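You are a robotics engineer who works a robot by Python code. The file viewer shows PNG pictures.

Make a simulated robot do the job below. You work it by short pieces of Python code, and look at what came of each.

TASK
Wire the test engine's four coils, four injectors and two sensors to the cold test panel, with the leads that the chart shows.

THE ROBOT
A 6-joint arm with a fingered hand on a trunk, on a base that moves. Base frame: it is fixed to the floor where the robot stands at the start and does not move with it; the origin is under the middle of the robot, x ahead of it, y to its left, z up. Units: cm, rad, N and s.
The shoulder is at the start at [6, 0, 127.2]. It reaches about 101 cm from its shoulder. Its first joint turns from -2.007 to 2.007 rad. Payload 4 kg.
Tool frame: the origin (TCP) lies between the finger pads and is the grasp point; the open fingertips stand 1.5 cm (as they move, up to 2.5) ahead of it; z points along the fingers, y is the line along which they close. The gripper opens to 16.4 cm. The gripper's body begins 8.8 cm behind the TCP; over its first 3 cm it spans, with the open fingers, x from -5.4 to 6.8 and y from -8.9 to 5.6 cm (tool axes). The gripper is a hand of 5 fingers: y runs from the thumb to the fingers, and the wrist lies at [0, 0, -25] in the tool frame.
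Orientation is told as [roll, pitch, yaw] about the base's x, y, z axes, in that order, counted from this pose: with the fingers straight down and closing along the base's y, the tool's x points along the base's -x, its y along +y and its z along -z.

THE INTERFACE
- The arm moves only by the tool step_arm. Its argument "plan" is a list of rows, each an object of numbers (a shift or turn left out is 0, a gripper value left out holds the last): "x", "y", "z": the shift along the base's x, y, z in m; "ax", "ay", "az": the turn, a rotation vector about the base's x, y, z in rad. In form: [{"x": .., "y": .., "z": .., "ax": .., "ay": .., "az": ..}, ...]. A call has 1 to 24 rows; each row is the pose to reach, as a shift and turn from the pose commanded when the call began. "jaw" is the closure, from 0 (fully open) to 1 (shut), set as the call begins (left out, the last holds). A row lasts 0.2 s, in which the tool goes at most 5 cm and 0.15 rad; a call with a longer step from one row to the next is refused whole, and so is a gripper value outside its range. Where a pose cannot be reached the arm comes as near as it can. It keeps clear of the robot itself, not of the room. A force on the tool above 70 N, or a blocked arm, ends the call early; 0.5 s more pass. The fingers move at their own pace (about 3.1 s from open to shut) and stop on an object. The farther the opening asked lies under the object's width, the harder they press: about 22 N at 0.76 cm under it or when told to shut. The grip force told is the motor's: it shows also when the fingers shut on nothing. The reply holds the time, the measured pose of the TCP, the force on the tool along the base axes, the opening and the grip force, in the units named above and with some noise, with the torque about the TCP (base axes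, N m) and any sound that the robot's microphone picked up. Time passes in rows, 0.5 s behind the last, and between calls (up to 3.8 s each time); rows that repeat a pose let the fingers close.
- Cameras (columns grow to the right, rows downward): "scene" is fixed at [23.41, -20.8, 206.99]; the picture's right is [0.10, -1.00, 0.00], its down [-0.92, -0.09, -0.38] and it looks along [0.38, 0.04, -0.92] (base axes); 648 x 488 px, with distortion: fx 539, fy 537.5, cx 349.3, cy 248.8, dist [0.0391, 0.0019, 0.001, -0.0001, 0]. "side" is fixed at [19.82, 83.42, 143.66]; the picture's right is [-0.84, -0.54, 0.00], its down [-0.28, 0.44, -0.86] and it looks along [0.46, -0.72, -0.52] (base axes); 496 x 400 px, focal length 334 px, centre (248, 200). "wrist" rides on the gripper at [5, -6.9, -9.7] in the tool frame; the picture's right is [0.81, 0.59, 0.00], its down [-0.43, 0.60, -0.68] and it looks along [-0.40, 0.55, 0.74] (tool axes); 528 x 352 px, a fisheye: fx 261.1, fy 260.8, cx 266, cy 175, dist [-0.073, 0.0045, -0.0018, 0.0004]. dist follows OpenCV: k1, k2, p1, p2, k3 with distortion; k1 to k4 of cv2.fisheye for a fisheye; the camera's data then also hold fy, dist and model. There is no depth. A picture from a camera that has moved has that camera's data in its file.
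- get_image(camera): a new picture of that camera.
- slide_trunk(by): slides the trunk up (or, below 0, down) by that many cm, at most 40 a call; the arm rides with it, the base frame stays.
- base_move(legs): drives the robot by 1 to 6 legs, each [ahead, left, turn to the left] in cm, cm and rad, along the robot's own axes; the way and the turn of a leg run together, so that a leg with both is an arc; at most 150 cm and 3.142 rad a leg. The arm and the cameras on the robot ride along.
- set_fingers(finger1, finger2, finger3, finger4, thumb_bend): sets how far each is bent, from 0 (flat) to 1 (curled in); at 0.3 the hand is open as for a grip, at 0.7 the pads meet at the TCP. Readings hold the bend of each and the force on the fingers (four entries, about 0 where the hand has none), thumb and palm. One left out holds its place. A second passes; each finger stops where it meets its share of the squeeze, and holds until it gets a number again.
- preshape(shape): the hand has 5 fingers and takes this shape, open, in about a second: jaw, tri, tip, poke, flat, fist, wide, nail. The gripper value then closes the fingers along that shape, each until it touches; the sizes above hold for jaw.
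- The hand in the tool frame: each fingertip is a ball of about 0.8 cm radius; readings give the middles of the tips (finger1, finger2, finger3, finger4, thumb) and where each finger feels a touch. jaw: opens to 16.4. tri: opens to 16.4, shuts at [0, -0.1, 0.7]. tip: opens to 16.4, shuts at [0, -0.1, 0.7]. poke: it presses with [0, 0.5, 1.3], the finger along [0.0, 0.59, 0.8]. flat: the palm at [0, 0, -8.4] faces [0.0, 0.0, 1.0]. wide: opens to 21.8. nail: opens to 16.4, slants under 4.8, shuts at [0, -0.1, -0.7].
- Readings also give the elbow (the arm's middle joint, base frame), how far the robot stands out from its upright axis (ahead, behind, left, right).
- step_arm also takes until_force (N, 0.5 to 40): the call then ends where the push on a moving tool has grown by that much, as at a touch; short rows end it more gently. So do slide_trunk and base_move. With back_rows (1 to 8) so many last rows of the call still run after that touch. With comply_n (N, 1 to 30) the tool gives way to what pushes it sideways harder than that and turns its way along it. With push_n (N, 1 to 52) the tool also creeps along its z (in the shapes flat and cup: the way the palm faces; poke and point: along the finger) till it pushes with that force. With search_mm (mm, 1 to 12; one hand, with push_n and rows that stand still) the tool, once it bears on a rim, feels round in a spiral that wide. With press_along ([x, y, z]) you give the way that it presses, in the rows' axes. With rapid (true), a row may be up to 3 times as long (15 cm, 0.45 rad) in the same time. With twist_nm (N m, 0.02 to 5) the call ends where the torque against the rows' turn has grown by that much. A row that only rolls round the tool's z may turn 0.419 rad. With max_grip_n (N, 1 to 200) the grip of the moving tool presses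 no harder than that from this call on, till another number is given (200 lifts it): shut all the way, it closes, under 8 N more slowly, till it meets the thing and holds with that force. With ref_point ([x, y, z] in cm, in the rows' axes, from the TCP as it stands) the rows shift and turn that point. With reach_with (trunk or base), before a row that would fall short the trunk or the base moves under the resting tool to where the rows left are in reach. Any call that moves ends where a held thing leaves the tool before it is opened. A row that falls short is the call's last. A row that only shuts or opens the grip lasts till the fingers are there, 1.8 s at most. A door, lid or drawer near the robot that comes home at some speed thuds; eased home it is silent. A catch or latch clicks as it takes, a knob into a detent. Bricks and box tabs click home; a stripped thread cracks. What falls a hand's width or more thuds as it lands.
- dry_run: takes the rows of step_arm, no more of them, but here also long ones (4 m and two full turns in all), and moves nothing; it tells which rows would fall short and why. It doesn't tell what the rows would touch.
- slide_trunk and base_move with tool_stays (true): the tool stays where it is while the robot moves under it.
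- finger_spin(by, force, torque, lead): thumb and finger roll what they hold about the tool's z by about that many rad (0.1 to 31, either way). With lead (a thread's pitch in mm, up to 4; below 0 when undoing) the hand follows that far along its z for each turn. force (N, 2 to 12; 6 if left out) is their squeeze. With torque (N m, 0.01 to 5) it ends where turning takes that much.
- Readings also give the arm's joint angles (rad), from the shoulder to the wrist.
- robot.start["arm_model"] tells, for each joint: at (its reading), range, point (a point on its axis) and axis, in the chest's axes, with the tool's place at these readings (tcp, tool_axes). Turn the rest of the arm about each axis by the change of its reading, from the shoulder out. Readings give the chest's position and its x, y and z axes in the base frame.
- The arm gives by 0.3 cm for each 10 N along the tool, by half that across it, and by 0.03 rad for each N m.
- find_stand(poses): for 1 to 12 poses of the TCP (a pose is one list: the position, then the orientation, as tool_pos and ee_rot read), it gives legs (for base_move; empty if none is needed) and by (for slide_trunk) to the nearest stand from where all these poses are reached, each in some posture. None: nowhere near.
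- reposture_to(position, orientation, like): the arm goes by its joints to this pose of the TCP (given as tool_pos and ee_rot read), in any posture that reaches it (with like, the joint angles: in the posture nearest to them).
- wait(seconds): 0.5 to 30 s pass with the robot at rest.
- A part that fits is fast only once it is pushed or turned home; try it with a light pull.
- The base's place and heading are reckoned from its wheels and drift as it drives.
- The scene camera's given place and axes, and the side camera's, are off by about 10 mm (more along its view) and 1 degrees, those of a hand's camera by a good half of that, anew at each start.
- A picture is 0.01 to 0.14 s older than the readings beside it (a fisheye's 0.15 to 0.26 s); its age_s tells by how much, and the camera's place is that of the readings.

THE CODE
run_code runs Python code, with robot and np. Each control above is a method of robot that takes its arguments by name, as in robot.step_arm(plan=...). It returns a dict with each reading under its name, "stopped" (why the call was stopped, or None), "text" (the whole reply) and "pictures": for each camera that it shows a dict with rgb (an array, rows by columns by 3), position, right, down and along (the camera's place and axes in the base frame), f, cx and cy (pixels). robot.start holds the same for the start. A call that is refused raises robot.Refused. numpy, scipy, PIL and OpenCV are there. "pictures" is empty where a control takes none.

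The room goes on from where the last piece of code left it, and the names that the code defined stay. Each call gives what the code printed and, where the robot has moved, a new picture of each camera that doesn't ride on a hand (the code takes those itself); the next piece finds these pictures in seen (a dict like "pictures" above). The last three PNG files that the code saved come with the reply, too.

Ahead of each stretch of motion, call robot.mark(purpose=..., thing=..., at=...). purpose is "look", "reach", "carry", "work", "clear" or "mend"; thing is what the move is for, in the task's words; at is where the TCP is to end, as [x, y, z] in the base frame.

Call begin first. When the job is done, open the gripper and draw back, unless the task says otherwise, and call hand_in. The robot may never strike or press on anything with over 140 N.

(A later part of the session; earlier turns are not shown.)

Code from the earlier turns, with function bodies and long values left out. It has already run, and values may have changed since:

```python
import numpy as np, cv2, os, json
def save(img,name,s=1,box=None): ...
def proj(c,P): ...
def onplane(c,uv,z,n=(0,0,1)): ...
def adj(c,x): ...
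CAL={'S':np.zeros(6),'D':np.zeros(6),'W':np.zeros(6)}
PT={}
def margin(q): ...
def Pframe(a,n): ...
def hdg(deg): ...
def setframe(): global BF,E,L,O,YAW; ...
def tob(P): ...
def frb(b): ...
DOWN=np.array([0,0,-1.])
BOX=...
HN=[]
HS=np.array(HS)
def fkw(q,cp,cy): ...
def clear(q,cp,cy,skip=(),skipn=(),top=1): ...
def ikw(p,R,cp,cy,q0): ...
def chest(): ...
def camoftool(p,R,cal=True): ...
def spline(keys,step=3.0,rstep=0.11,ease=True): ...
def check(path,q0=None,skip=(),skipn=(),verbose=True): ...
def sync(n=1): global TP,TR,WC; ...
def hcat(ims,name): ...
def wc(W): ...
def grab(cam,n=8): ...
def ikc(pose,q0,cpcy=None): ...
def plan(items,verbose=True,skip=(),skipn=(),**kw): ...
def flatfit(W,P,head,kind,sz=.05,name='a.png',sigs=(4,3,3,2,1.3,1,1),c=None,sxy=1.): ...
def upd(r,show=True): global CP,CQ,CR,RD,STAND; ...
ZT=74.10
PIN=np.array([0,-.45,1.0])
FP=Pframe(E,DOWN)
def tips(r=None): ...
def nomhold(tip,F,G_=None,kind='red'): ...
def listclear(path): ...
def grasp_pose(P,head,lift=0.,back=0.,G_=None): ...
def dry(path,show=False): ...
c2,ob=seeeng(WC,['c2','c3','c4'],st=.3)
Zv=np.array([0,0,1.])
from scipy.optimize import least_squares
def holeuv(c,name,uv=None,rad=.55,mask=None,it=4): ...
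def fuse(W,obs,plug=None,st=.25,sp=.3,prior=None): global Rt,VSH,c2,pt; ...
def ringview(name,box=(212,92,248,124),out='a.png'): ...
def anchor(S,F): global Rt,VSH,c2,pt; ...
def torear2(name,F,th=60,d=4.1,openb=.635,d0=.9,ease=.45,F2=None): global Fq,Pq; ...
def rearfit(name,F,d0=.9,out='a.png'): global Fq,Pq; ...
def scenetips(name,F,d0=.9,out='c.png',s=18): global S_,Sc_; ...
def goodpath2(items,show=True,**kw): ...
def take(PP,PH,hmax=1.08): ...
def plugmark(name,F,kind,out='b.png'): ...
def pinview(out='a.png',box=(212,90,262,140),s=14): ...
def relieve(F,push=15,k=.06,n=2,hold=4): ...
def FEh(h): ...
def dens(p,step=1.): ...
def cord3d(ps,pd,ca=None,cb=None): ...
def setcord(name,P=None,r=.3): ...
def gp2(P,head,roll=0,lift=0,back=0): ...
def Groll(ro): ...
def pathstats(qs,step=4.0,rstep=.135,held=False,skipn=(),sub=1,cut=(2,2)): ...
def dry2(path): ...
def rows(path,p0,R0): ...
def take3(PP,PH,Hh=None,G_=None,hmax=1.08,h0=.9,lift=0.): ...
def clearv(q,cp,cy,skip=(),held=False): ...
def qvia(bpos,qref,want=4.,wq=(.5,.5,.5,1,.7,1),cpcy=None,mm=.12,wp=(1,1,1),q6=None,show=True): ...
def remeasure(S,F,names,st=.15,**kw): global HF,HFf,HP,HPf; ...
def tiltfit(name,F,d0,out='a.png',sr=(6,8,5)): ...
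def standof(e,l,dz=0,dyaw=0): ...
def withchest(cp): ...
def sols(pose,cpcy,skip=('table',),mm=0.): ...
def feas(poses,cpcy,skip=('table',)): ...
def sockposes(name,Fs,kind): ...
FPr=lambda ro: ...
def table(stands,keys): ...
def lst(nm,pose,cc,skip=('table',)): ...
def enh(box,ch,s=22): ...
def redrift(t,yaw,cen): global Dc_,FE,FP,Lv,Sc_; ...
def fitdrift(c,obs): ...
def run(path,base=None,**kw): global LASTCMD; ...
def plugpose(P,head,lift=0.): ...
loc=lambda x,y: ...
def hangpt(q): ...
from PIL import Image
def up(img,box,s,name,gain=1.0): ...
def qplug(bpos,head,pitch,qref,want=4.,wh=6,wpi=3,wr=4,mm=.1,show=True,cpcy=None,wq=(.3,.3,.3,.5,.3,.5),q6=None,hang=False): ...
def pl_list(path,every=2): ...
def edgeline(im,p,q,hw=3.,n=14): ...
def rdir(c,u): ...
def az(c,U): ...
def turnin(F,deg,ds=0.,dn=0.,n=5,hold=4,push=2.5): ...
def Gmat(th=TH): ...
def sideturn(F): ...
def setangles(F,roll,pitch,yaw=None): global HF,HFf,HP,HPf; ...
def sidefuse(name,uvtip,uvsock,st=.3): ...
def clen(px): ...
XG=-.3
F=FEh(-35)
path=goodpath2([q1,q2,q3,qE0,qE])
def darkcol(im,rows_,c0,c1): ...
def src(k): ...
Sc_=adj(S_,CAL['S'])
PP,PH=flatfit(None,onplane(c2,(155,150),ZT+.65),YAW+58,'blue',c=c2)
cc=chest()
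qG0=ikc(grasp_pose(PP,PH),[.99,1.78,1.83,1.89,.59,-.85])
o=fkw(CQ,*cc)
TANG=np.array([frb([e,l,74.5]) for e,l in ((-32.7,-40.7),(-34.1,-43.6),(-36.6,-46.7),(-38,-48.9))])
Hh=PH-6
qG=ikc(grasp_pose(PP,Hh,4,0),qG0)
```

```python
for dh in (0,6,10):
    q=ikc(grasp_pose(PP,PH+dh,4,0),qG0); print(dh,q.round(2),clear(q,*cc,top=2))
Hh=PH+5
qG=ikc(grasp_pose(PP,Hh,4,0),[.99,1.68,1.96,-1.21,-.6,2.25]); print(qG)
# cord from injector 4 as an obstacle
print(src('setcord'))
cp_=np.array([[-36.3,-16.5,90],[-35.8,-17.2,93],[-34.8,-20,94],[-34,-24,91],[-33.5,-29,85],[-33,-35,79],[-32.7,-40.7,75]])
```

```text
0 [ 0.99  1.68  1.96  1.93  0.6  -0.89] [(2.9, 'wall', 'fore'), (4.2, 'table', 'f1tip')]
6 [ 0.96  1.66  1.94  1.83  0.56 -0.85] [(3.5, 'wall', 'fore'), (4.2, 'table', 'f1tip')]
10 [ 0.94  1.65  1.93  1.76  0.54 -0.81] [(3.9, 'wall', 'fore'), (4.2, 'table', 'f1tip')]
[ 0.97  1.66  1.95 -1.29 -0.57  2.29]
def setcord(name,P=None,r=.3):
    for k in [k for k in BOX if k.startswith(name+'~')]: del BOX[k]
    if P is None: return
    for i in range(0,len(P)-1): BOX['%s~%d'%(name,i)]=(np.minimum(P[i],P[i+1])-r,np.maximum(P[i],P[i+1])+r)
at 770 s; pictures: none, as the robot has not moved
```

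```python
setcord('blue4',dens(cp_,1.5),.6)
q1=ikc((TP-F[:,2]*3.0+Zv*2.5,TR),CQ); print(q1.round(2),clear(q1,*cc,top=3))
q2=qvia([-41,-17,101],[-.85,1.0,2.4,.7,-.5,.9],q6=-.3)
q3=qvia([-41,-28,98],[.1,1.05,2.5,-.4,-.5,1.6],q6=-.3)
q4=qvia([-40,-35,87],[.8,1.45,2.25,-1.1,-.6,2.2],q6=-.3)
path=goodpath2([q1,q2,q3,q4,qG]); listclear(path)
```

```text
[-1.24  1.2   2.18  1.42 -0.51  0.48] [(3.2, 'Pi4', 'f1tip'), (3.2, 'blue4~1', 'f3dip'), (3.4, 'blue4~0', 'f3dip')]
   via [-40.8 -16.8 100.5] [-1.02  0.87  2.45  1.31 -0.3   0.9 ] (4.1, 'chest', 'wrist') plug dir [-0.18  0.6  -0.78] from i1 34
   via [-40.7 -27.9  97.3] [ 0.06  1.01  2.45 -1.18 -0.3   1.6 ] (5.7, 'blue4~5', 'f1tip') plug dir [-0.78  0.54 -0.31] from i1 44
   via [-40. -35.  87.] [ 0.77  1.45  2.2  -1.1  -0.61  2.2 ] (4.4, 'blue4~14', 'f1tip') plug dir [ 0.44  0.9  -0.04] from i1 50
rows 29 margin 0.12 dq 0.30 q end [ 0.97  1.66  1.95 -1.29 -0.57  2.29] min clear [(1.8, 'Pi4', 'f2dip', 0), (1.8, 'blue4~3', 'f1tip', 11)] end (3.4, 'wall', 'fore', 28)
   dry: would fall short: row 4, 5, 6, 7, 8, 9, 10, 11, 12, 13, 14, 15, 16, 17, 18, 19, 20, 21, 22, 23, 24 (row 4: the arm would meet the robot's body; short by 1.6 cm and 0.122 rad; another posture of the arm reaches the last pose; with reach_with the robot looks for a place from which the rows are in reach)
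fingertips at the last pose, as now bent (base frame): [[52.5, -50.7, 79.3], [50.4, -51.6, 82.3],
   way [[-39, -14, 91], [-41, -15, 98], [-38, -18, 100], [-35, -20, 98], [-37, -23, 98], [-41, -29, 97], [-41, -31, 96], [-40, -32, 93], [-39, -34, 89], [-41, -37, 81]] min|j6| 0.298 dry False
Traceback (most recent call last):
  File "code454", line 6, in <module>
    path=goodpath2([q1,q2,q3,q4,qG]); listclear(path)
                                      ~~~~~~~~~^^^^^^
  File "code123", line 4, in listclear
    for i,(p,R) in enumerate(path):
                   ~~~~~~~~~^^^^^^
TypeError: 'NoneType' object is not iterable
at 770 s; pictures: scene, side
```

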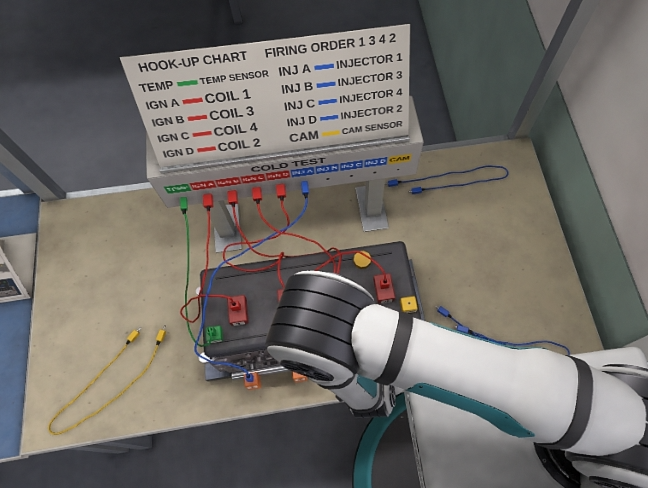

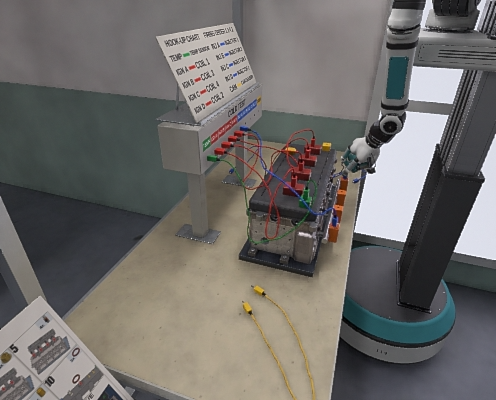

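```python
def wr(q): return tob(fkw(q,*cc)[2][4]).round(1)
print('wrist now',wr(CQ),'q1',wr(q1),'q2',wr(q2),'qG',wr(qG), 'shoulder',tob(fkw(CQ,*cc)[2][0]).round(1),tob(fkw(CQ,*cc)[2][1]).round(1))
p_=plan([q1,q2,q3,q4,qG],verbose=False); q=CQ
for i,(p,R) in enumerate(p_[:12]):
    q,e=ikw(p,R,*cc,q); print(i,tob(p).round(0),q.round(2),wr(q))
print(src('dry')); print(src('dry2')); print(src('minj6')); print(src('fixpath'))
```

```text
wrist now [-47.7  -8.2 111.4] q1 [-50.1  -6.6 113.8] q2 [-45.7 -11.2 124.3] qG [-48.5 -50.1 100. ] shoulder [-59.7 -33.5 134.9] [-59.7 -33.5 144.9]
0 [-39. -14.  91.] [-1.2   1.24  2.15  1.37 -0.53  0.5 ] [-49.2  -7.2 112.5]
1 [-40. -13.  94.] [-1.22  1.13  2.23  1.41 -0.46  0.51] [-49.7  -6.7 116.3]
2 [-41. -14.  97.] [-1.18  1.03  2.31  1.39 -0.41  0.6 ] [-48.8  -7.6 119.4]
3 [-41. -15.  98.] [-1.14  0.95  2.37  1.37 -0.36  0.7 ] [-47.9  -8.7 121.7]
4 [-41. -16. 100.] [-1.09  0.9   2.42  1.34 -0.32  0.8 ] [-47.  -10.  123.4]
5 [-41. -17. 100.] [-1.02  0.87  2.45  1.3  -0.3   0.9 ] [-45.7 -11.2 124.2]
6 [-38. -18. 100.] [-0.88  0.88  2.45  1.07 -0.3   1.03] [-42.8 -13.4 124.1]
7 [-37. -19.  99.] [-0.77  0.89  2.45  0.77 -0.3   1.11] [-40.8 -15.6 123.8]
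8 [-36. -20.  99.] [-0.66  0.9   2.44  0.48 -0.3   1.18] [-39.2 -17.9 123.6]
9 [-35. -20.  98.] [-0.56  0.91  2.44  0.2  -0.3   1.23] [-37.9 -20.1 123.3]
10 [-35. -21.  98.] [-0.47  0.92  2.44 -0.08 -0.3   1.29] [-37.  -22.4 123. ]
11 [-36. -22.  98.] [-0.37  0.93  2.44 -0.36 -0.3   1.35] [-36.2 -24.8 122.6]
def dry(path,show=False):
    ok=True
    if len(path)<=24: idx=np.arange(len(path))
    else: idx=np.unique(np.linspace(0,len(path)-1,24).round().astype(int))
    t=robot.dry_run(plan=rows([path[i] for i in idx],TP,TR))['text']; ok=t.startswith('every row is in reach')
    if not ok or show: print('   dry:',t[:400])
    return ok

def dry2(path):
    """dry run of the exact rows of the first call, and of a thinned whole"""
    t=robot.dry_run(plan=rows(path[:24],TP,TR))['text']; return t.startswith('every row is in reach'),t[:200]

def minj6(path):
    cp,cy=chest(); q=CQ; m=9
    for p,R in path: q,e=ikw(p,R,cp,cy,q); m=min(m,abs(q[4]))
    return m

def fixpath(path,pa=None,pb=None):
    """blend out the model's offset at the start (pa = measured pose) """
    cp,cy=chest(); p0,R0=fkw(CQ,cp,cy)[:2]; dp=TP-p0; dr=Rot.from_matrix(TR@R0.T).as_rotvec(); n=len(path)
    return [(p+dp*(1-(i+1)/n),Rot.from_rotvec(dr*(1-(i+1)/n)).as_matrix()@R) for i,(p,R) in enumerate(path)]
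at 770 s; pictures: none, as the robot has not moved
```

```python
def qwrist(bpos,wpos,qref,want=3.5,q6=None,show=True,ww=.6,wq=.6):
    cp,cy=chest(); qref=np.array(qref,float)
    def res(q):
        o=fkw(q,cp,cy); return np.r_[tob(o[0])-bpos,(tob(o[2][4])-wpos)*ww,(q-qref)*wq,np.clip(.12-margin(q),0,None)*150,np.clip(want-clearv(q,cp,cy),0,None)*2,0 if q6 is None else 100*max(0,abs(q6)-np.sign(q6)*q[4])]
    q=least_squares(res,qref).x
    if show: print('   via',tob(fkw(q,cp,cy)[0]).round(1),'wrist',wr(q),q.round(2),clear(q,cp,cy))
    return q
q1=ikc((TP-F[:,2]*2.5+Zv*3,TR),CQ)
q2=qwrist([-39,-17,99],[-44,-6,120],[-1.0,1.05,2.25,1.1,-.5,.6],q6=-.3)
q3=qwrist([-38,-30,97],[-39,-19,118],[-.55,1.05,2.3,.6,-.5,.9],q6=-.3)
q4=qwrist([-38,-38,90],[-41,-37,114],[.2,1.15,2.3,-.5,-.5,1.6],q6=-.3)
for its in ([q1,q2,q3,q4,qG],[q1,q2,q3,qG]):
    path=goodpath2(its)
    if path: listclear(path); break
```

```text
via [-39.2 -16.9  99.1] wrist [-44.4  -5.9 120.9] [-1.08  0.98  2.26  2.05 -0.46 -0.63] (3.4, 'blue4~2', 'f1tip')
   via [-38.  -30.1  96.7] wrist [-39.1 -18.7 118.9] [-0.64  1.06  2.36  1.52 -0.41  0.9 ] (5.5, 'blue4~5', 'thpip')
   via [-38.  -38.   89.8] wrist [-41.1 -37.  114.6] [ 0.18  1.26  2.38  0.03 -0.62  1.6 ] (7.0, 'blue4~14', 'f1tip')
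rows 27 margin 0.19 dq 0.29 q end [ 0.97  1.66  1.95 -1.29 -0.57  2.29] min clear [(1.7, 'blue4~0', 'f3dip', 0), (2.1, 'blue4~3', 'f1tip', 8)] end (3.4, 'wall', 'fore', 26)
   way [[-39, -15, 91], [-39, -15, 98], [-39, -20, 99], [-39, -24, 98], [-38, -27, 98], [-38, -31, 96], [-35, -38, 93], [-39, -37, 89], [-40, -36, 84]] min|j6| 0.413 dry True
0 [-39. -15.  91.] [-1.19  1.23  2.16  1.33 -0.53  0.51] [(1.7, 'blue4~0', 'f3dip'), (1.7, 'blue4~1', 'f3dip')]
2 [-39. -15.  96.] [-1.18  1.07  2.23  1.71 -0.49  0.03] [(3.0, 'blue4~1', 'f1tip'), (3.3, 'blue4~2', 'f1tip')]
4 [-39. -16.  99.] [-1.1   0.99  2.25  2.01 -0.47 -0.55] [(3.4, 'blue4~2', 'f1tip'), (3.5, 'blue4~1', 'f1tip')]
6 [-39. -20.  99.] [-0.98  0.99  2.29  2.   -0.44 -0.45] [(2.5, 'blue4~3', 'f1tip'), (2.6, 'blue4~2', 'f1tip')]
8 [-39. -23.  99.] [-0.92  1.    2.31  1.93 -0.43 -0.16] [(2.1, 'blue4~3', 'f1tip'), (2.3, 'blue4~4', 'f1tip')]
10 [-39. -25.  98.] [-0.86  1.01  2.33  1.84 -0.42  0.14] [(2.4, 'blue4~4', 'f1tip'), (2.6, 'blue4~5', 'f1tip')]
12 [-38. -27.  98.] [-0.79  1.03  2.34  1.73 -0.42  0.46] [(3.4, 'blue4~6', 'f1tip'), (3.5, 'blue4~5', 'f1tip')]
14 [-38. -29.  97.] [-0.69  1.05  2.35  1.59 -0.41  0.78] [(4.8, 'blue4~7', 'f1tip'), (5.1, 'blue4~6', 'f1tip')]
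16 [-36. -34.  95.] [-0.44  1.1   2.37  1.18 -0.46  1.13] [(5.1, 'cam', 'cam'), (6.6, 'arcs', 'cam')]
18 [-35. -38.  93.] [-0.13  1.17  2.37  0.59 -0.57  1.36] [(6.6, 'cam', 'cam'), (7.8, 'engine', 'cam')]
20 [-38. -38.  90.] [ 0.17  1.26  2.38  0.05 -0.62  1.59] [(7.0, 'blue4~14', 'f1tip'), (7.1, 'blue4~15', 'f1tip')]
22 [-40. -36.  88.] [ 0.42  1.36  2.32 -0.39 -0.62  1.81] [(5.4, 'blue4~14', 'f1tip'), (5.4, 'blue4~15', 'f1tip')]
24 [-40. -36.  84.] [ 0.71  1.51  2.15 -0.88 -0.61  2.06] [(3.6, 'blue4~16', 'f1tip'), (3.7, 'blue4~17', 'f1tip')]
26 [-41. -38.  79.] [ 0.97  1.66  1.95 -1.29 -0.57  2.29] [(3.4, 'wall', 'fore'), (4.2, 'table', 'f1tip')]
at 770 s; pictures: scene, side
```

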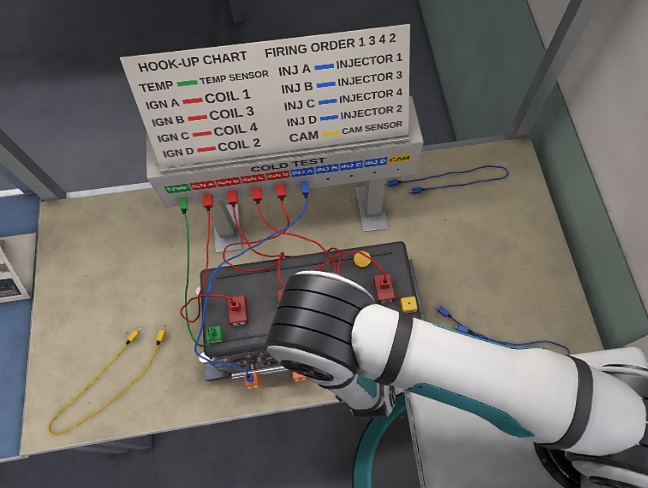

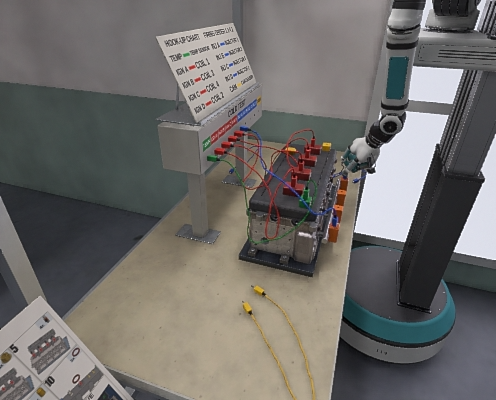

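```python
q2=qwrist([-40.5,-18,99.5],[-44,-7,121],[-1.05,1.0,2.28,1.6,-.45,.45],q6=-.3,want=2.5,wq=2.5)
q3=qwrist([-39,-30,97],[-39,-19,118],[-.6,1.05,2.34,1.2,-.45,.9],q6=-.3,wq=1.5)
path=goodpath2([q1,q2,q3,q4,qG])
if path:
    listclear(path)
    robot.mark(purpose='reach',thing="free plug of injector 4's blue lead",at=path[-1][0].round(1).tolist())
    r=run(path); sync(10); WA=WC; save(WC['rgb'],'a.png',2)
```

```text
via [-40.2 -18.   99.2] wrist [-44.7  -7.5 121.5] [-1.06  0.96  2.31  2.   -0.41  0.45] (3.5, 'blue4~3', 'f1tip')
   via [-38.9 -30.1  96.6] wrist [-39.3 -18.8 118.9] [-0.63  1.06  2.36  1.56 -0.38  0.9 ] (5.8, 'blue4~5', 'thpip')
rows 22 margin 0.19 dq 0.29 q end [ 0.97  1.66  1.95 -1.29 -0.57  2.29] min clear [(1.6, 'blue4~0', 'f3dip', 0), (2.7, 'Pi4', 'f1tip', 1)] end (3.4, 'wall', 'fore', 21)
   way [[-39, -15, 91], [-40, -15, 95], [-40, -15, 98], [-40, -17, 99], [-39, -25, 98], [-39, -32, 96], [-37, -37, 94], [-36, -39, 91], [-39, -37, 89], [-40, -36, 86], [-41, -37, 81]] min|j6| 0.387 dry True
0 [-39. -15.  91.] [-1.19  1.23  2.16  1.34 -0.53  0.5 ] [(1.6, 'blue4~0', 'f3dip'), (1.6, 'blue4~1', 'f3dip')]
2 [-40. -15.  95.] [-1.21  1.1   2.23  1.59 -0.48  0.47] [(3.0, 'blue4~1', 'f1tip'), (3.1, 'blue4~0', 'f1tip')]
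4 [-40. -15.  98.] [-1.17  1.02  2.26  1.81 -0.45  0.46] [(3.2, 'blue4~2', 'f1tip'), (3.3, 'blue4~1', 'f1tip')]
6 [-40. -17.  99.] [-1.08  0.96  2.3   1.99 -0.41  0.45] [(3.6, 'blue4~2', 'f1tip'), (3.6, 'blue4~3', 'f1tip')]
8 [-39. -25.  98.] [-0.85  1.    2.34  1.81 -0.39  0.66] [(3.2, 'blue4~5', 'f1tip'), (3.3, 'blue4~4', 'f1tip')]
10 [-39. -32.  96.] [-0.55  1.08  2.37  1.44 -0.39  0.98] [(5.3, 'cam', 'cam'), (6.3, 'blue4~5', 'thpip')]
12 [-37. -37.  94.] [-0.24  1.15  2.37  0.86 -0.5   1.25] [(5.8, 'cam', 'cam'), (7.2, 'engine', 'cam')]
14 [-36. -39.  91.] [ 0.04  1.22  2.37  0.28 -0.61  1.48] [(7.8, 'cam', 'cam'), (8.1, 'blue4~14', 'f4tip')]
16 [-39. -37.  89.] [ 0.3   1.31  2.36 -0.18 -0.62  1.7 ] [(6.2, 'blue4~14', 'f1tip'), (6.2, 'blue4~15', 'f1tip')]
18 [-40. -36.  86.] [ 0.56  1.43  2.25 -0.63 -0.62  1.93] [(4.3, 'blue4~15', 'f1tip'), (4.4, 'blue4~16', 'f1tip')]
20 [-41. -37.  81.] [ 0.89  1.61  2.01 -1.17 -0.58  2.22] [(3.8, 'blue4~18', 'f1tip'), (3.9, 'blue4~19', 'f1tip')]
t=775.4 q [ 0.97  1.67  1.95 -1.29 -0.57  2.28] stop:  
   err [ 0.27 -0.24 -0.11] [ 0.24 -0.25 -0.01] bench [-41.06 -37.99  79.38]
at 775 s; pictures: scene, side, a.png
```

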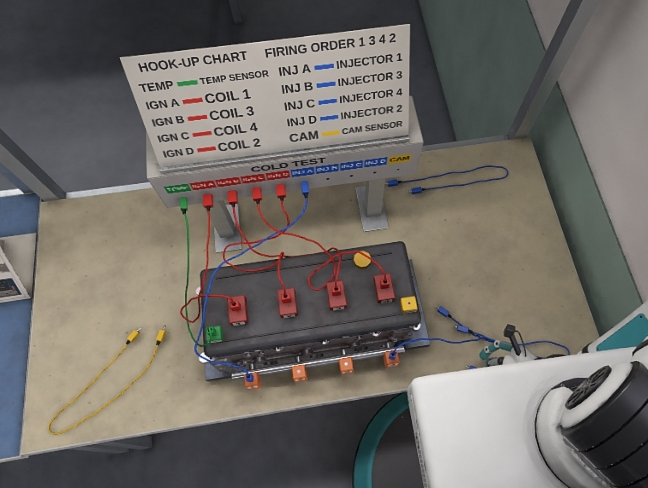

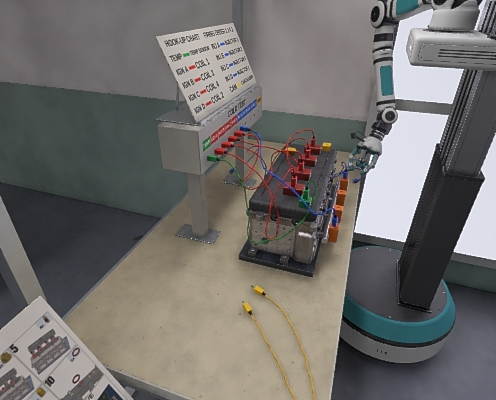

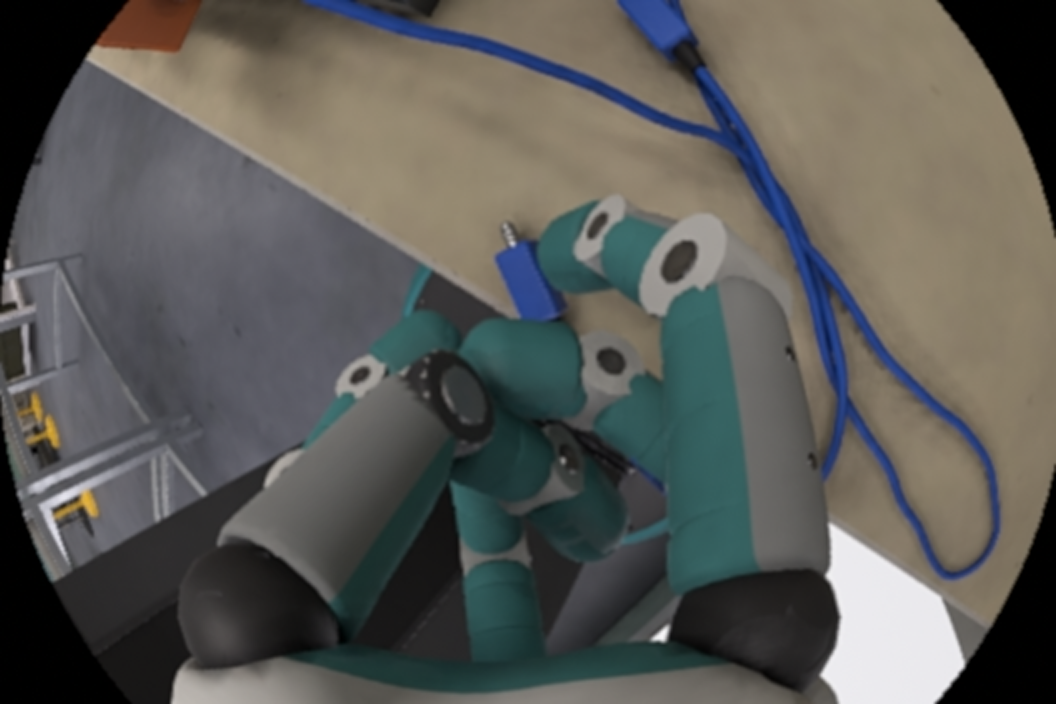

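```python
sync(24); WA=WC
def bluezoom(W,box,s,name,rot=0):
    im=W['f32'] if 'f32' in W else W['rgb'].astype(float); cr=im[box[1]:box[3],box[0]:box[2]]
    b=cr[...,2]; m=(cr[...,2]>cr[...,0]*1.4); lo,hi=np.percentile(b[m],[1,99.5])
    g=np.clip((b-lo*.8)*255/(hi-lo*.8),0,255); 
    big=cv2.resize(cr.astype(np.float32),None,fx=s,fy=s,interpolation=cv2.INTER_CUBIC); gb=cv2.resize(g.astype(np.float32),None,fx=s,fy=s,interpolation=cv2.INTER_CUBIC)
    mm=np.clip((big[...,2]/np.maximum(big[...,0],1)-1.0)/.6,0,1)[...,None]
    out=np.clip(np.dstack([gb]*3)*mm+(1-mm)*np.array([120,60,30]),0,255).astype(np.uint8)
    hcat([np.clip(big*1.3,0,255).astype(np.uint8),out],name)
bluezoom(WC,(335,20,405,125),10,'a.png'); bluezoom(WC,(380,100,445,225),9,'b.png')
```

```text
at 775 s; pictures: a.png, b.png
```

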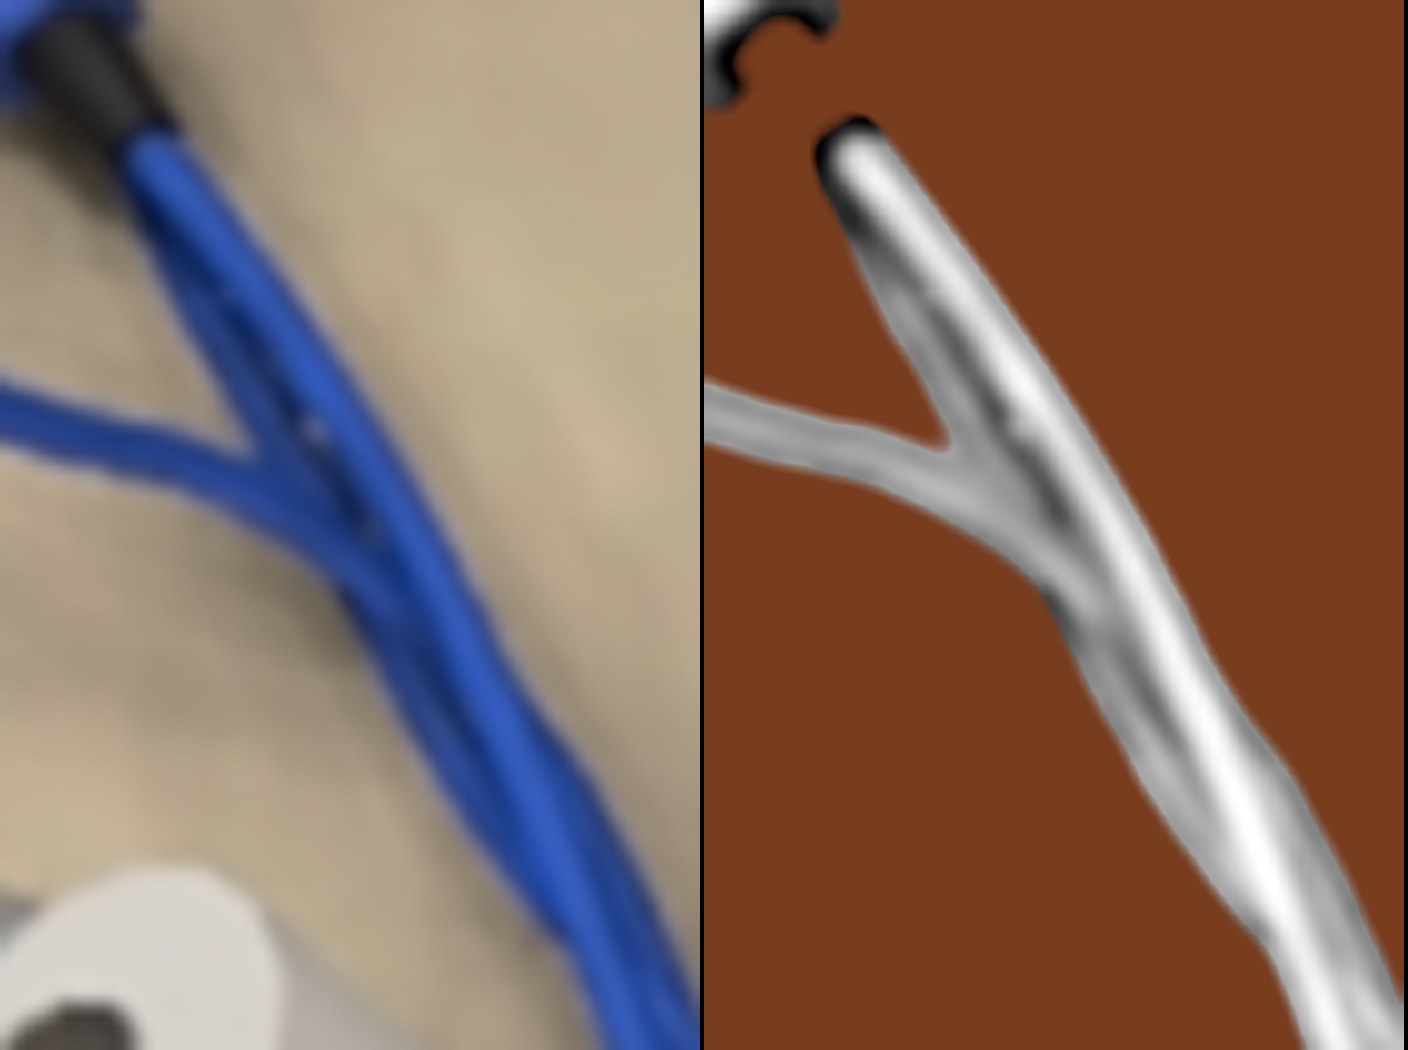

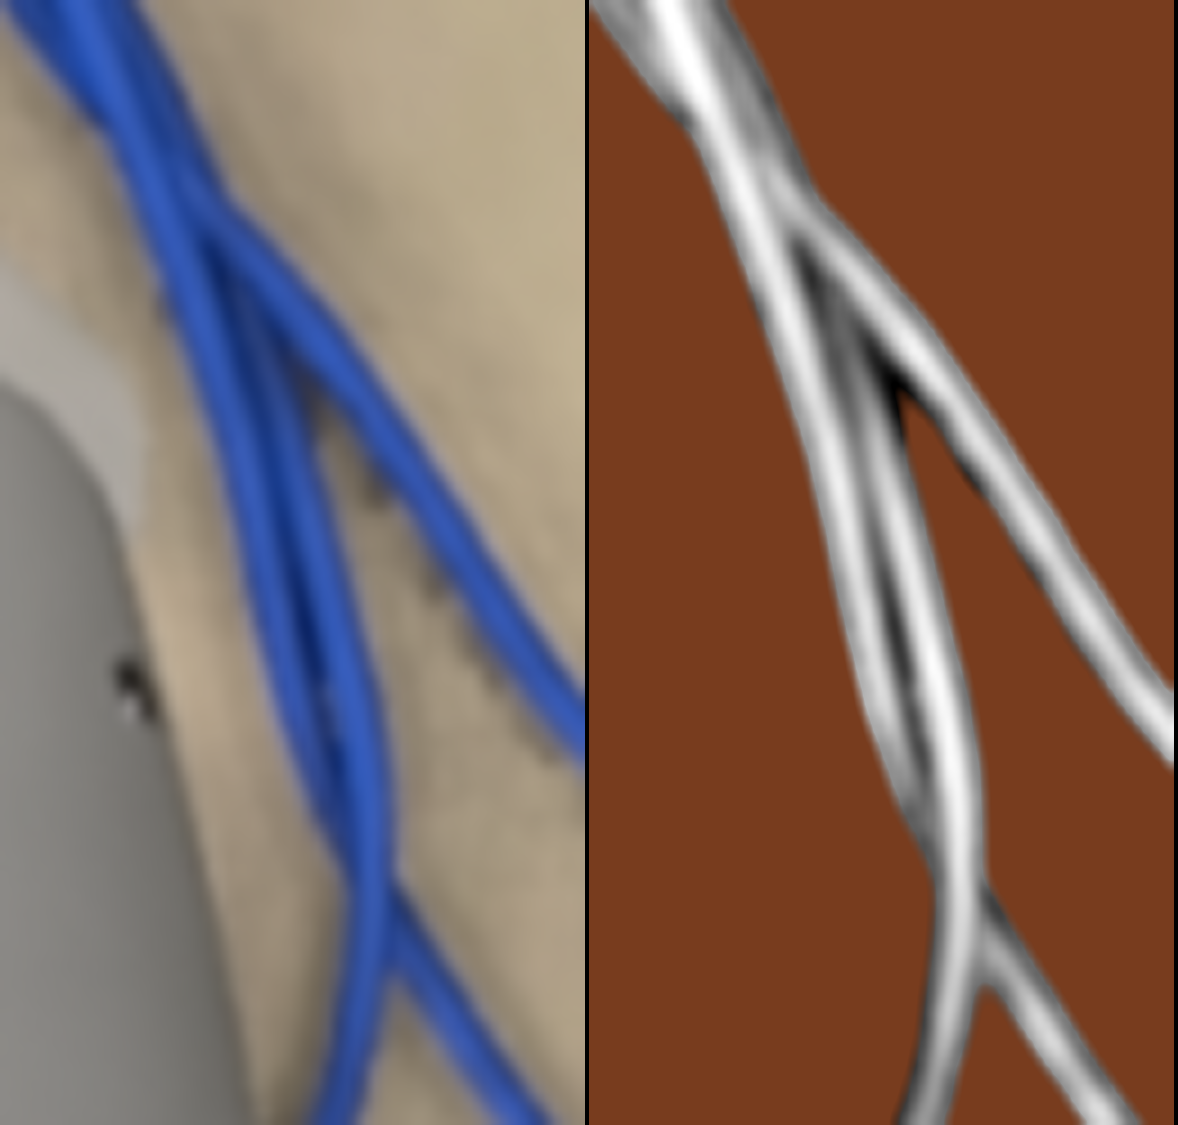

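```python
PP,PH=flatfit(WC,PP,PH,'blue',name=None)
cw=wc(WC)
def topview(c,e0,e1,l0,l1,s=24,z=ZT+.2,name='a.png',marks=None,gain=1.1):
    ee=np.arange(e1,e0,-1/s); ll=np.arange(l1,l0,-1/s); LL,EE=np.meshgrid(ll,ee)
    P=frb(np.c_[EE.ravel(),LL.ravel(),np.full(EE.size,z)]); uv=proj(c,P).astype(np.float32)
    im=(c['f32'] if 'f32' in c else c['rgb']).astype(np.float32)
    out=np.clip(cv2.remap(im,uv[:,0].reshape(EE.shape),uv[:,1].reshape(EE.shape),cv2.INTER_CUBIC)*gain,0,255).astype(np.uint8); out=np.ascontiguousarray(out)
    for e in range(int(np.ceil(e0/5)*5),int(e1)+1,5):
        y=int((e1-e)*s); cv2.line(out,(0,y),(out.shape[1],y),(255,255,0),1); cv2.putText(out,str(e),(2,y-3),0,.5,(255,255,0),1)
    for l in range(int(np.ceil(l0/5)*5),int(l1)+1,5):
        x=int((l1-l)*s); cv2.line(out,(x,0),(x,out.shape[0]),(255,255,0),1); cv2.putText(out,str(l),(x+2,12),0,.5,(255,255,0),1)
    for m in (marks or []): cv2.circle(out,(int((l1-m[1])*s),int((e1-m[0])*s)),int((m[2] if len(m)>2 else .2)*s),(255,0,0),1)
    Image.fromarray(out).save(name); return out
from PIL import Image
_=topview(cw,-47,-22,-70,-27,26,name='a.png')
S_=grab('scene',8); Sc_=adj(S_,CAL['S']); _=topview(Sc_,-47,-12,-70,-22,22,name='b.png')
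```

```text
flat: bench [-40.91 -36.57  74.74] head 67.8 (bench 54.2) moved [-0.27 -0.02 -0.01 -0.61] sd [0.02 0.02 0.05 0.5 ] cost 23
at 775 s; pictures: a.png, b.png
```

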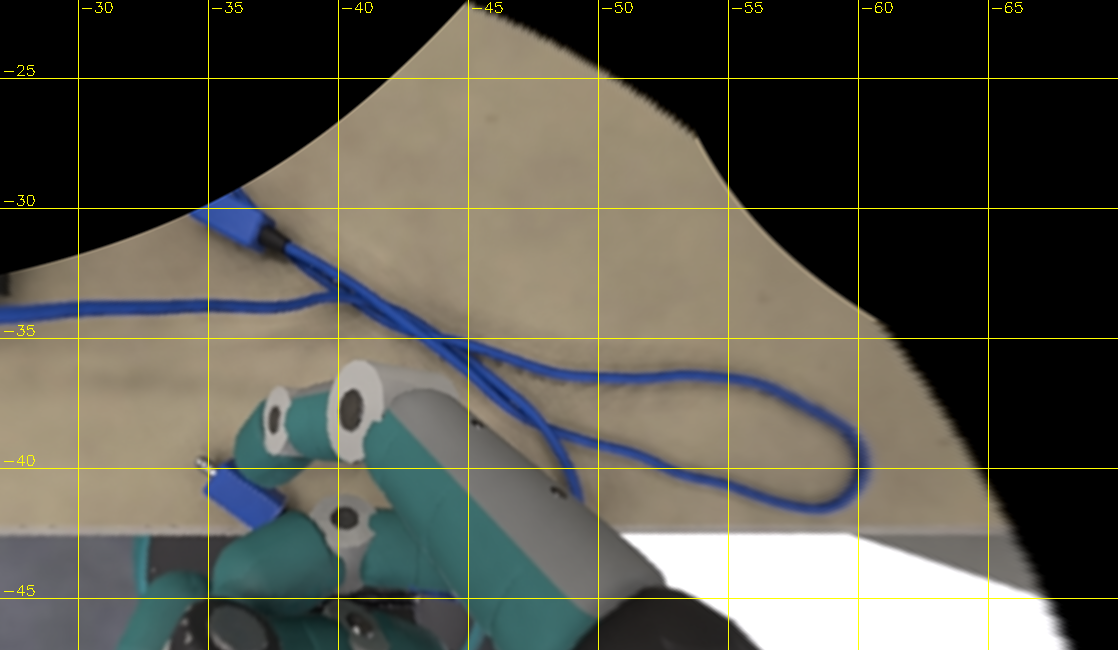

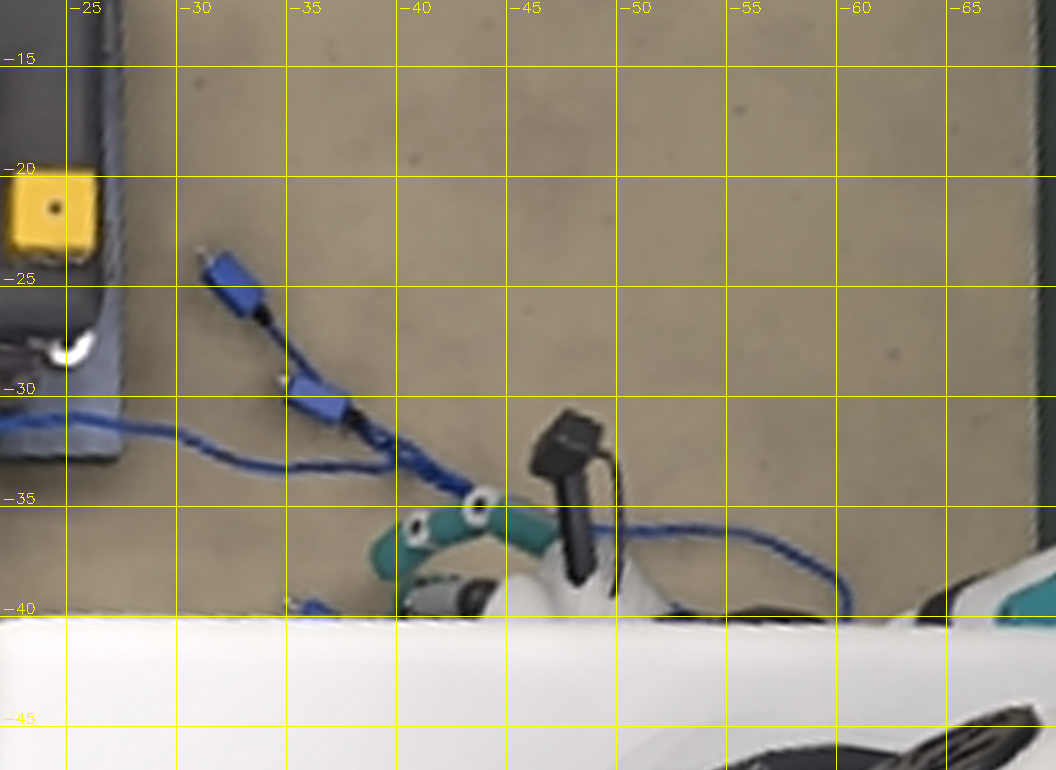

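```python
def gpose(e,l,h,lift=0.,th=35): return grasp_pose(frb([e,l,ZT+.65]),YAW+h,lift,G_=Gmat(np.radians(th)))
for e,l in ((-38.3,-53),(-30,-53),(-23,-52)):
    for h in (-75,-60,-45,-30,-15,0,15,30,55):
        ss=sols(gpose(e,l,h),cc,('table',),-.05)
        print(e,l,h,' | '.join('%.2f %s %s'%(m,q.round(2),clear(q,*cc,skip=('table',))) for m,q,cl in ss if q[4]<0))
```

```text
-38.3 -53 -75 0.39 [ 0.24  1.79  1.84  0.67 -0.94 -2.61] (5.2, 'blue4~22', 'f3pp')
-38.3 -53 -60 0.22 [ 0.41  1.83  1.88  0.39 -1.11 -2.78] (6.8, 'blue4~22', 'f3pip')
-38.3 -53 -45 
-38.3 -53 -30 0.13 [ 0.97  1.84  1.88 -0.28 -1.16  2.88] (4.8, 'wall', 'fore')
-38.3 -53 -15 0.35 [ 1.17  1.8   1.86 -0.57 -1.    2.65] (1.3, 'wall', 'fore')
-38.3 -53 0 0.44 [ 1.27  1.77  1.81 -0.84 -0.83  2.56] (-0.2, 'wall', 'fore')
-38.3 -53 15 0.41 [ 1.3   1.73  1.75 -1.13 -0.69  2.59] (-0.8, 'wall', 'fore')
-38.3 -53 30 0.29 [ 1.28  1.71  1.67 -1.46 -0.59  2.71] (-0.8, 'wall', 'fore')
-38.3 -53 55 0.00 [ 1.19  1.7   1.54 -2.04 -0.56  3.  ] (0.0, 'wall', 'fore')
-30 -53 -75 0.25 [ 0.16  1.72  1.72  0.83 -0.78 -2.75] (4.0, 'blue4~22', 'f3pp')
-30 -53 -60 0.19 [ 0.26  1.75  1.77  0.53 -0.91 -2.81] (3.4, 'blue4~22', 'f3pp')
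-30 -53 -45 0.03 [ 0.42  1.77  1.81  0.24 -1.02 -2.97] (4.0, 'blue4~22', 'f3pp')
-30 -53 -30 
-30 -53 -15 0.12 [ 0.8   1.76  1.8  -0.37 -0.98  2.89] (6.7, 'blue4~22', 'f4pip')
-30 -53 0 0.23 [ 0.93  1.74  1.75 -0.66 -0.85  2.77] (4.5, 'wall', 'fore')
-30 -53 15 0.24 [ 1.    1.72  1.69 -0.98 -0.72  2.76] (3.0, 'wall', 'fore')
-30 -53 30 0.14 [ 1.02  1.7   1.6  -1.33 -0.63  2.86] (2.6, 'wall', 'fore')
-30 -53 55 
-23 -52 -75 0.07 [ 0.09  1.7   1.58  1.04 -0.67 -2.94] (5.3, 'blue4~22', 'kn')
-23 -52 -60 0.10 [ 0.16  1.71  1.65  0.69 -0.77 -2.9 ] (5.1, 'blue4~22', 'kn')
-23 -52 -45 0.04 [ 0.27  1.72  1.7   0.37 -0.87 -2.97] (5.3, 'blue4~22', 'kn')
-23 -52 -30 
-23 -52 -15 -0.02 [ 0.58  1.72  1.72 -0.24 -0.9   3.02] (6.1, 'blue4~22', 'f3pp')
-23 -52 0 0.09 [ 0.71  1.71  1.68 -0.55 -0.81  2.91] (7.7, 'blue4~22', 'f3pp')
-23 -52 15 0.10 [ 0.79  1.7   1.61 -0.88 -0.71  2.91] (7.4, 'wall', 'fore')
-23 -52 30 -0.00 [ 0.84  1.7   1.52 -1.26 -0.63  3.01] (6.1, 'wall', 'wrist')
-23 -52 55 0.01 [ 0.83  1.72  1.33 -1.93 -0.64 -2.99] (1.8, 'wall', 'wrist')
at 775 s; pictures: none, as the robot has not moved
```

```python
for th in (18,8):
  for e,l,hs_ in ((-40.9,-36.6,(54,)),(-38.3,-53,(-20,-10,0,15,30,54)),(-27,-52,(0,20,40,54))):
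    for h in hs_:
        ss=sols(gpose(e,l,h,th=th),cc,('table',),-.05)
        print(th,e,l,h,' | '.join('%.2f %s %s'%(m,q.round(2),clear(q,*cc,skip=('table',))) for m,q,cl in ss))
for th in (35,18,8,0):
    g=gpose(-30,-45,30,th=th); C=HS[:,:3]@g[1].T+g[0]; z=C[:,2]-HS[:,3]-ZT; o=np.argsort(z)[:6]; print(th,[(HN[i],round(z[i],2)) for i in o])
print(PIN,XG)
```

```text
18 -40.9 -36.6 54 0.29 [ 0.63  1.71  1.97  2.57  0.61 -1.1 ] (3.9, 'blue4~20', 'f1pip') | 0.60 [ 0.63  1.71  1.97 -0.57 -0.61  2.04] (3.9, 'blue4~20', 'f1pip')
18 -38.3 -53 -20 0.20 [ 0.89  1.66  1.92 -0.25 -0.72  2.8 ] (5.0, 'wall', 'fore') | -0.03 [ 0.89  1.66  1.92  2.9   0.72 -0.34] (5.0, 'wall', 'fore')
18 -38.3 -53 -10 0.33 [ 0.94  1.66  1.9  -0.36 -0.67  2.67] (3.8, 'wall', 'fore') | 0.08 [ 0.94  1.66  1.9   2.79  0.67 -0.47] (3.8, 'wall', 'fore')
18 -38.3 -53 0 0.44 [ 0.99  1.65  1.88 -0.47 -0.61  2.56] (2.9, 'wall', 'fore') | 0.19 [ 0.99  1.65  1.88  2.67  0.61 -0.58] (2.9, 'wall', 'fore')
18 -38.3 -53 15 0.37 [ 1.02  1.63  1.85  2.49  0.51 -0.7 ] (2.1, 'wall', 'fore') | 0.56 [ 1.02  1.63  1.85 -0.65 -0.51  2.44] (2.1, 'wall', 'fore')
18 -38.3 -53 30 0.59 [ 1.04  1.62  1.81  2.28  0.42 -0.75] (1.9, 'wall', 'fore') | 0.61 [ 1.04  1.62  1.81 -0.86 -0.42  2.39] (1.9, 'wall', 'fore')
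18 -38.3 -53 54 0.83 [ 1.01  1.6   1.73  1.8   0.3  -0.65] (2.2, 'wall', 'fore') | 0.51 [ 1.01  1.6   1.73 -1.34 -0.3   2.49] (2.2, 'wall', 'fore')
18 -27 -52 0 0.12 [ 0.65  1.61  1.75  2.74  0.5  -0.28] (7.4, 'blue4~22', 'f4pip') | 0.14 [ 0.65  1.61  1.75 -0.4  -0.5   2.87] (7.4, 'blue4~22', 'f4pip')
18 -27 -52 20 0.46 [ 0.71  1.6   1.7   2.4   0.41 -0.35] (7.3, 'blue4~22', 'f4pip') | 0.21 [ 0.71  1.6   1.7  -0.74 -0.41  2.79] (7.3, 'blue4~22', 'f4pip')
18 -27 -52 40 0.91 [ 0.74  1.6   1.63  1.95  0.34 -0.27] (8.0, 'blue4~22', 'f4pip') | 0.13 [ 0.74  1.6   1.63 -1.19 -0.34  2.87] (8.0, 'blue4~22', 'f4pip')
18 -27 -52 54 0.99 [ 0.74  1.6   1.58  1.56  0.31 -0.11] (7.2, 'wall', 'wrist') | -0.03 [ 0.74  1.6   1.58 -1.58 -0.31  3.03] (7.2, 'wall', 'wrist')
8 -40.9 -36.6 54 0.57 [ 0.38  1.67  2.   -0.25 -0.58  2.02] (3.2, 'blue4~14', 'cam') | -0.03 [ 0.38  1.67  2.    2.89  0.58 -1.12] (3.2, 'blue4~14', 'cam')
8 -38.3 -53 -20 0.20 [ 0.8   1.6   1.89 -0.13 -0.48  2.81] (6.9, 'wall', 'fore')
8 -38.3 -53 -10 0.34 [ 0.82  1.6   1.88 -0.19 -0.46  2.66] (6.2, 'wall', 'fore')
8 -38.3 -53 0 0.48 [ 0.84  1.6   1.87 -0.25 -0.43  2.52] (5.7, 'wall', 'fore') | -0.03 [ 0.84  1.6   1.87  2.89  0.43 -0.62] (5.7, 'wall', 'fore')
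8 -38.3 -53 15 0.67 [ 0.87  1.59  1.85 -0.34 -0.38  2.33] (5.2, 'wall', 'fore') | 0.07 [ 0.87  1.59  1.85  2.8   0.38 -0.81] (5.2, 'wall', 'fore')
8 -38.3 -53 30 0.73 [ 0.88  1.58  1.83 -0.44 -0.33  2.15] (4.9, 'wall', 'fore') | 0.16 [ 0.88  1.58  1.83  2.7   0.33 -0.99] (4.9, 'wall', 'fore')
8 -38.3 -53 54 0.77 [ 0.87  1.58  1.8  -0.61 -0.24  1.91] (4.9, 'wall', 'fore') | 0.33 [ 0.87  1.58  1.8   2.53  0.24 -1.24] (4.9, 'wall', 'fore')
8 -27 -52 0 0.14 [ 0.57  1.57  1.71 -0.3  -0.26  2.86] (7.6, 'blue4~22', 'f3pip') | 0.02 [ 0.57  1.57  1.71  2.84  0.26 -0.28] (7.6, 'blue4~22', 'f3pip')
8 -27 -52 20 0.27 [ 0.6   1.57  1.68 -0.56 -0.22  2.73] (7.4, 'blue4~22', 'f4pip') | 0.28 [ 0.6   1.57  1.68  2.59  0.22 -0.41] (7.4, 'blue4~22', 'f4pip')
8 -27 -52 40 0.64 [ 0.62  1.57  1.65  2.23  0.17 -0.42] (7.6, 'blue4~22', 'f4pip') | 0.28 [ 0.62  1.57  1.65 -0.91 -0.17  2.72] (7.6, 'blue4~22', 'f4pip')
8 -27 -52 54 0.95 [ 0.62  1.57  1.62  1.88  0.15 -0.31] (8.2, 'blue4~22', 'f4pip') | 0.17 [ 0.62  1.57  1.62 -1.27 -0.15  2.83] (8.1, 'blue4~22', 'f4pip')
35 [('f1tip', np.float64(0.21)), ('f4tip', np.float64(0.21)), ('f3dip', np.float64(1.27)), ('f2dip', np.float64(1.27)), ('f2pip', np.float64(1.37)), ('f3pip', np.float64(1.37))]
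18 [('f1tip', np.float64(0.15)), ('f4tip', np.float64(0.15)), ('f4dip', np.float64(2.04)), ('f1dip', np.float64(2.04)), ('f3dip', np.float64(2.07)), ('f2dip', np.float64(2.07))]
8 [('f1tip', np.float64(0.11)), ('f4tip', np.float64(0.11)), ('f4dip', np.float64(2.03)), ('f1dip', np.float64(2.03)), ('f3dip', np.float64(2.46)), ('f2dip', np.float64(2.46))]
0 [('f1tip', np.float64(0.07)), ('f4tip', np.float64(0.07)), ('f4dip', np.float64(1.97)), ('f1dip', np.float64(1.97)), ('f3dip', np.float64(2.72)), ('f2dip', np.float64(2.72))]
[ 0.   -0.45  1.  ] -0.3
at 775 s; pictures: none, as the robot has not moved
```

```python
G12=Gmat(np.radians(12)); KIND='blue'; XG=-.3
g=grasp_pose(PP,PH,0,G_=G12)
robot.mark(purpose='reach',thing="free plug of injector 4's blue lead",at=g[0].round(1).tolist())
g1=grasp_pose(PP,PH,1.3,.1,G12); path=spline([(TP,TR),g1],1.5,.11)
check(path); 
if dry(path):
    r=run(path); sync(6); PP,PH=flatfit(WC,PP,PH,KIND,sigs=(3,2,1.3,1,1),name='b.png')
    Fp=Pframe(hdg(PH),DOWN); t=tips()@TR.T+TP; print(((t-PP)@Fp).round(2),t[:,2]-ZT); save(WC['rgb'],'a.png',2)
```

```text
rows 5 margin 0.53 dq 0.26 q end [ 0.46  1.66  2.04 -0.36 -0.62  2.03] min clear [(1.4, 'table', 'f1tip', 4), (1.7, 'table', 'f1tip', 3)] end (1.4, 'table', 'f1tip', 4)
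t=777.6 q [ 0.45  1.66  2.04 -0.35 -0.62  2.03] stop:  
   err [-0.04 -0.01 -0.02] [-0.22  0.32  0.03] bench [-41.57 -37.42  77.09]
flat: bench [-41.02 -36.72  74.79] head 66.3 (bench 52.7) moved [-0.07 -0.18  0.04 -1.49] sd [0.02 0.01 0.04 0.51] cost 34
[[ 0.2   2.26 -1.41]
 [ 0.05 -2.36 -1.58]] [2.1  2.27]
at 778 s; pictures: scene, side, b.png, a.png
```

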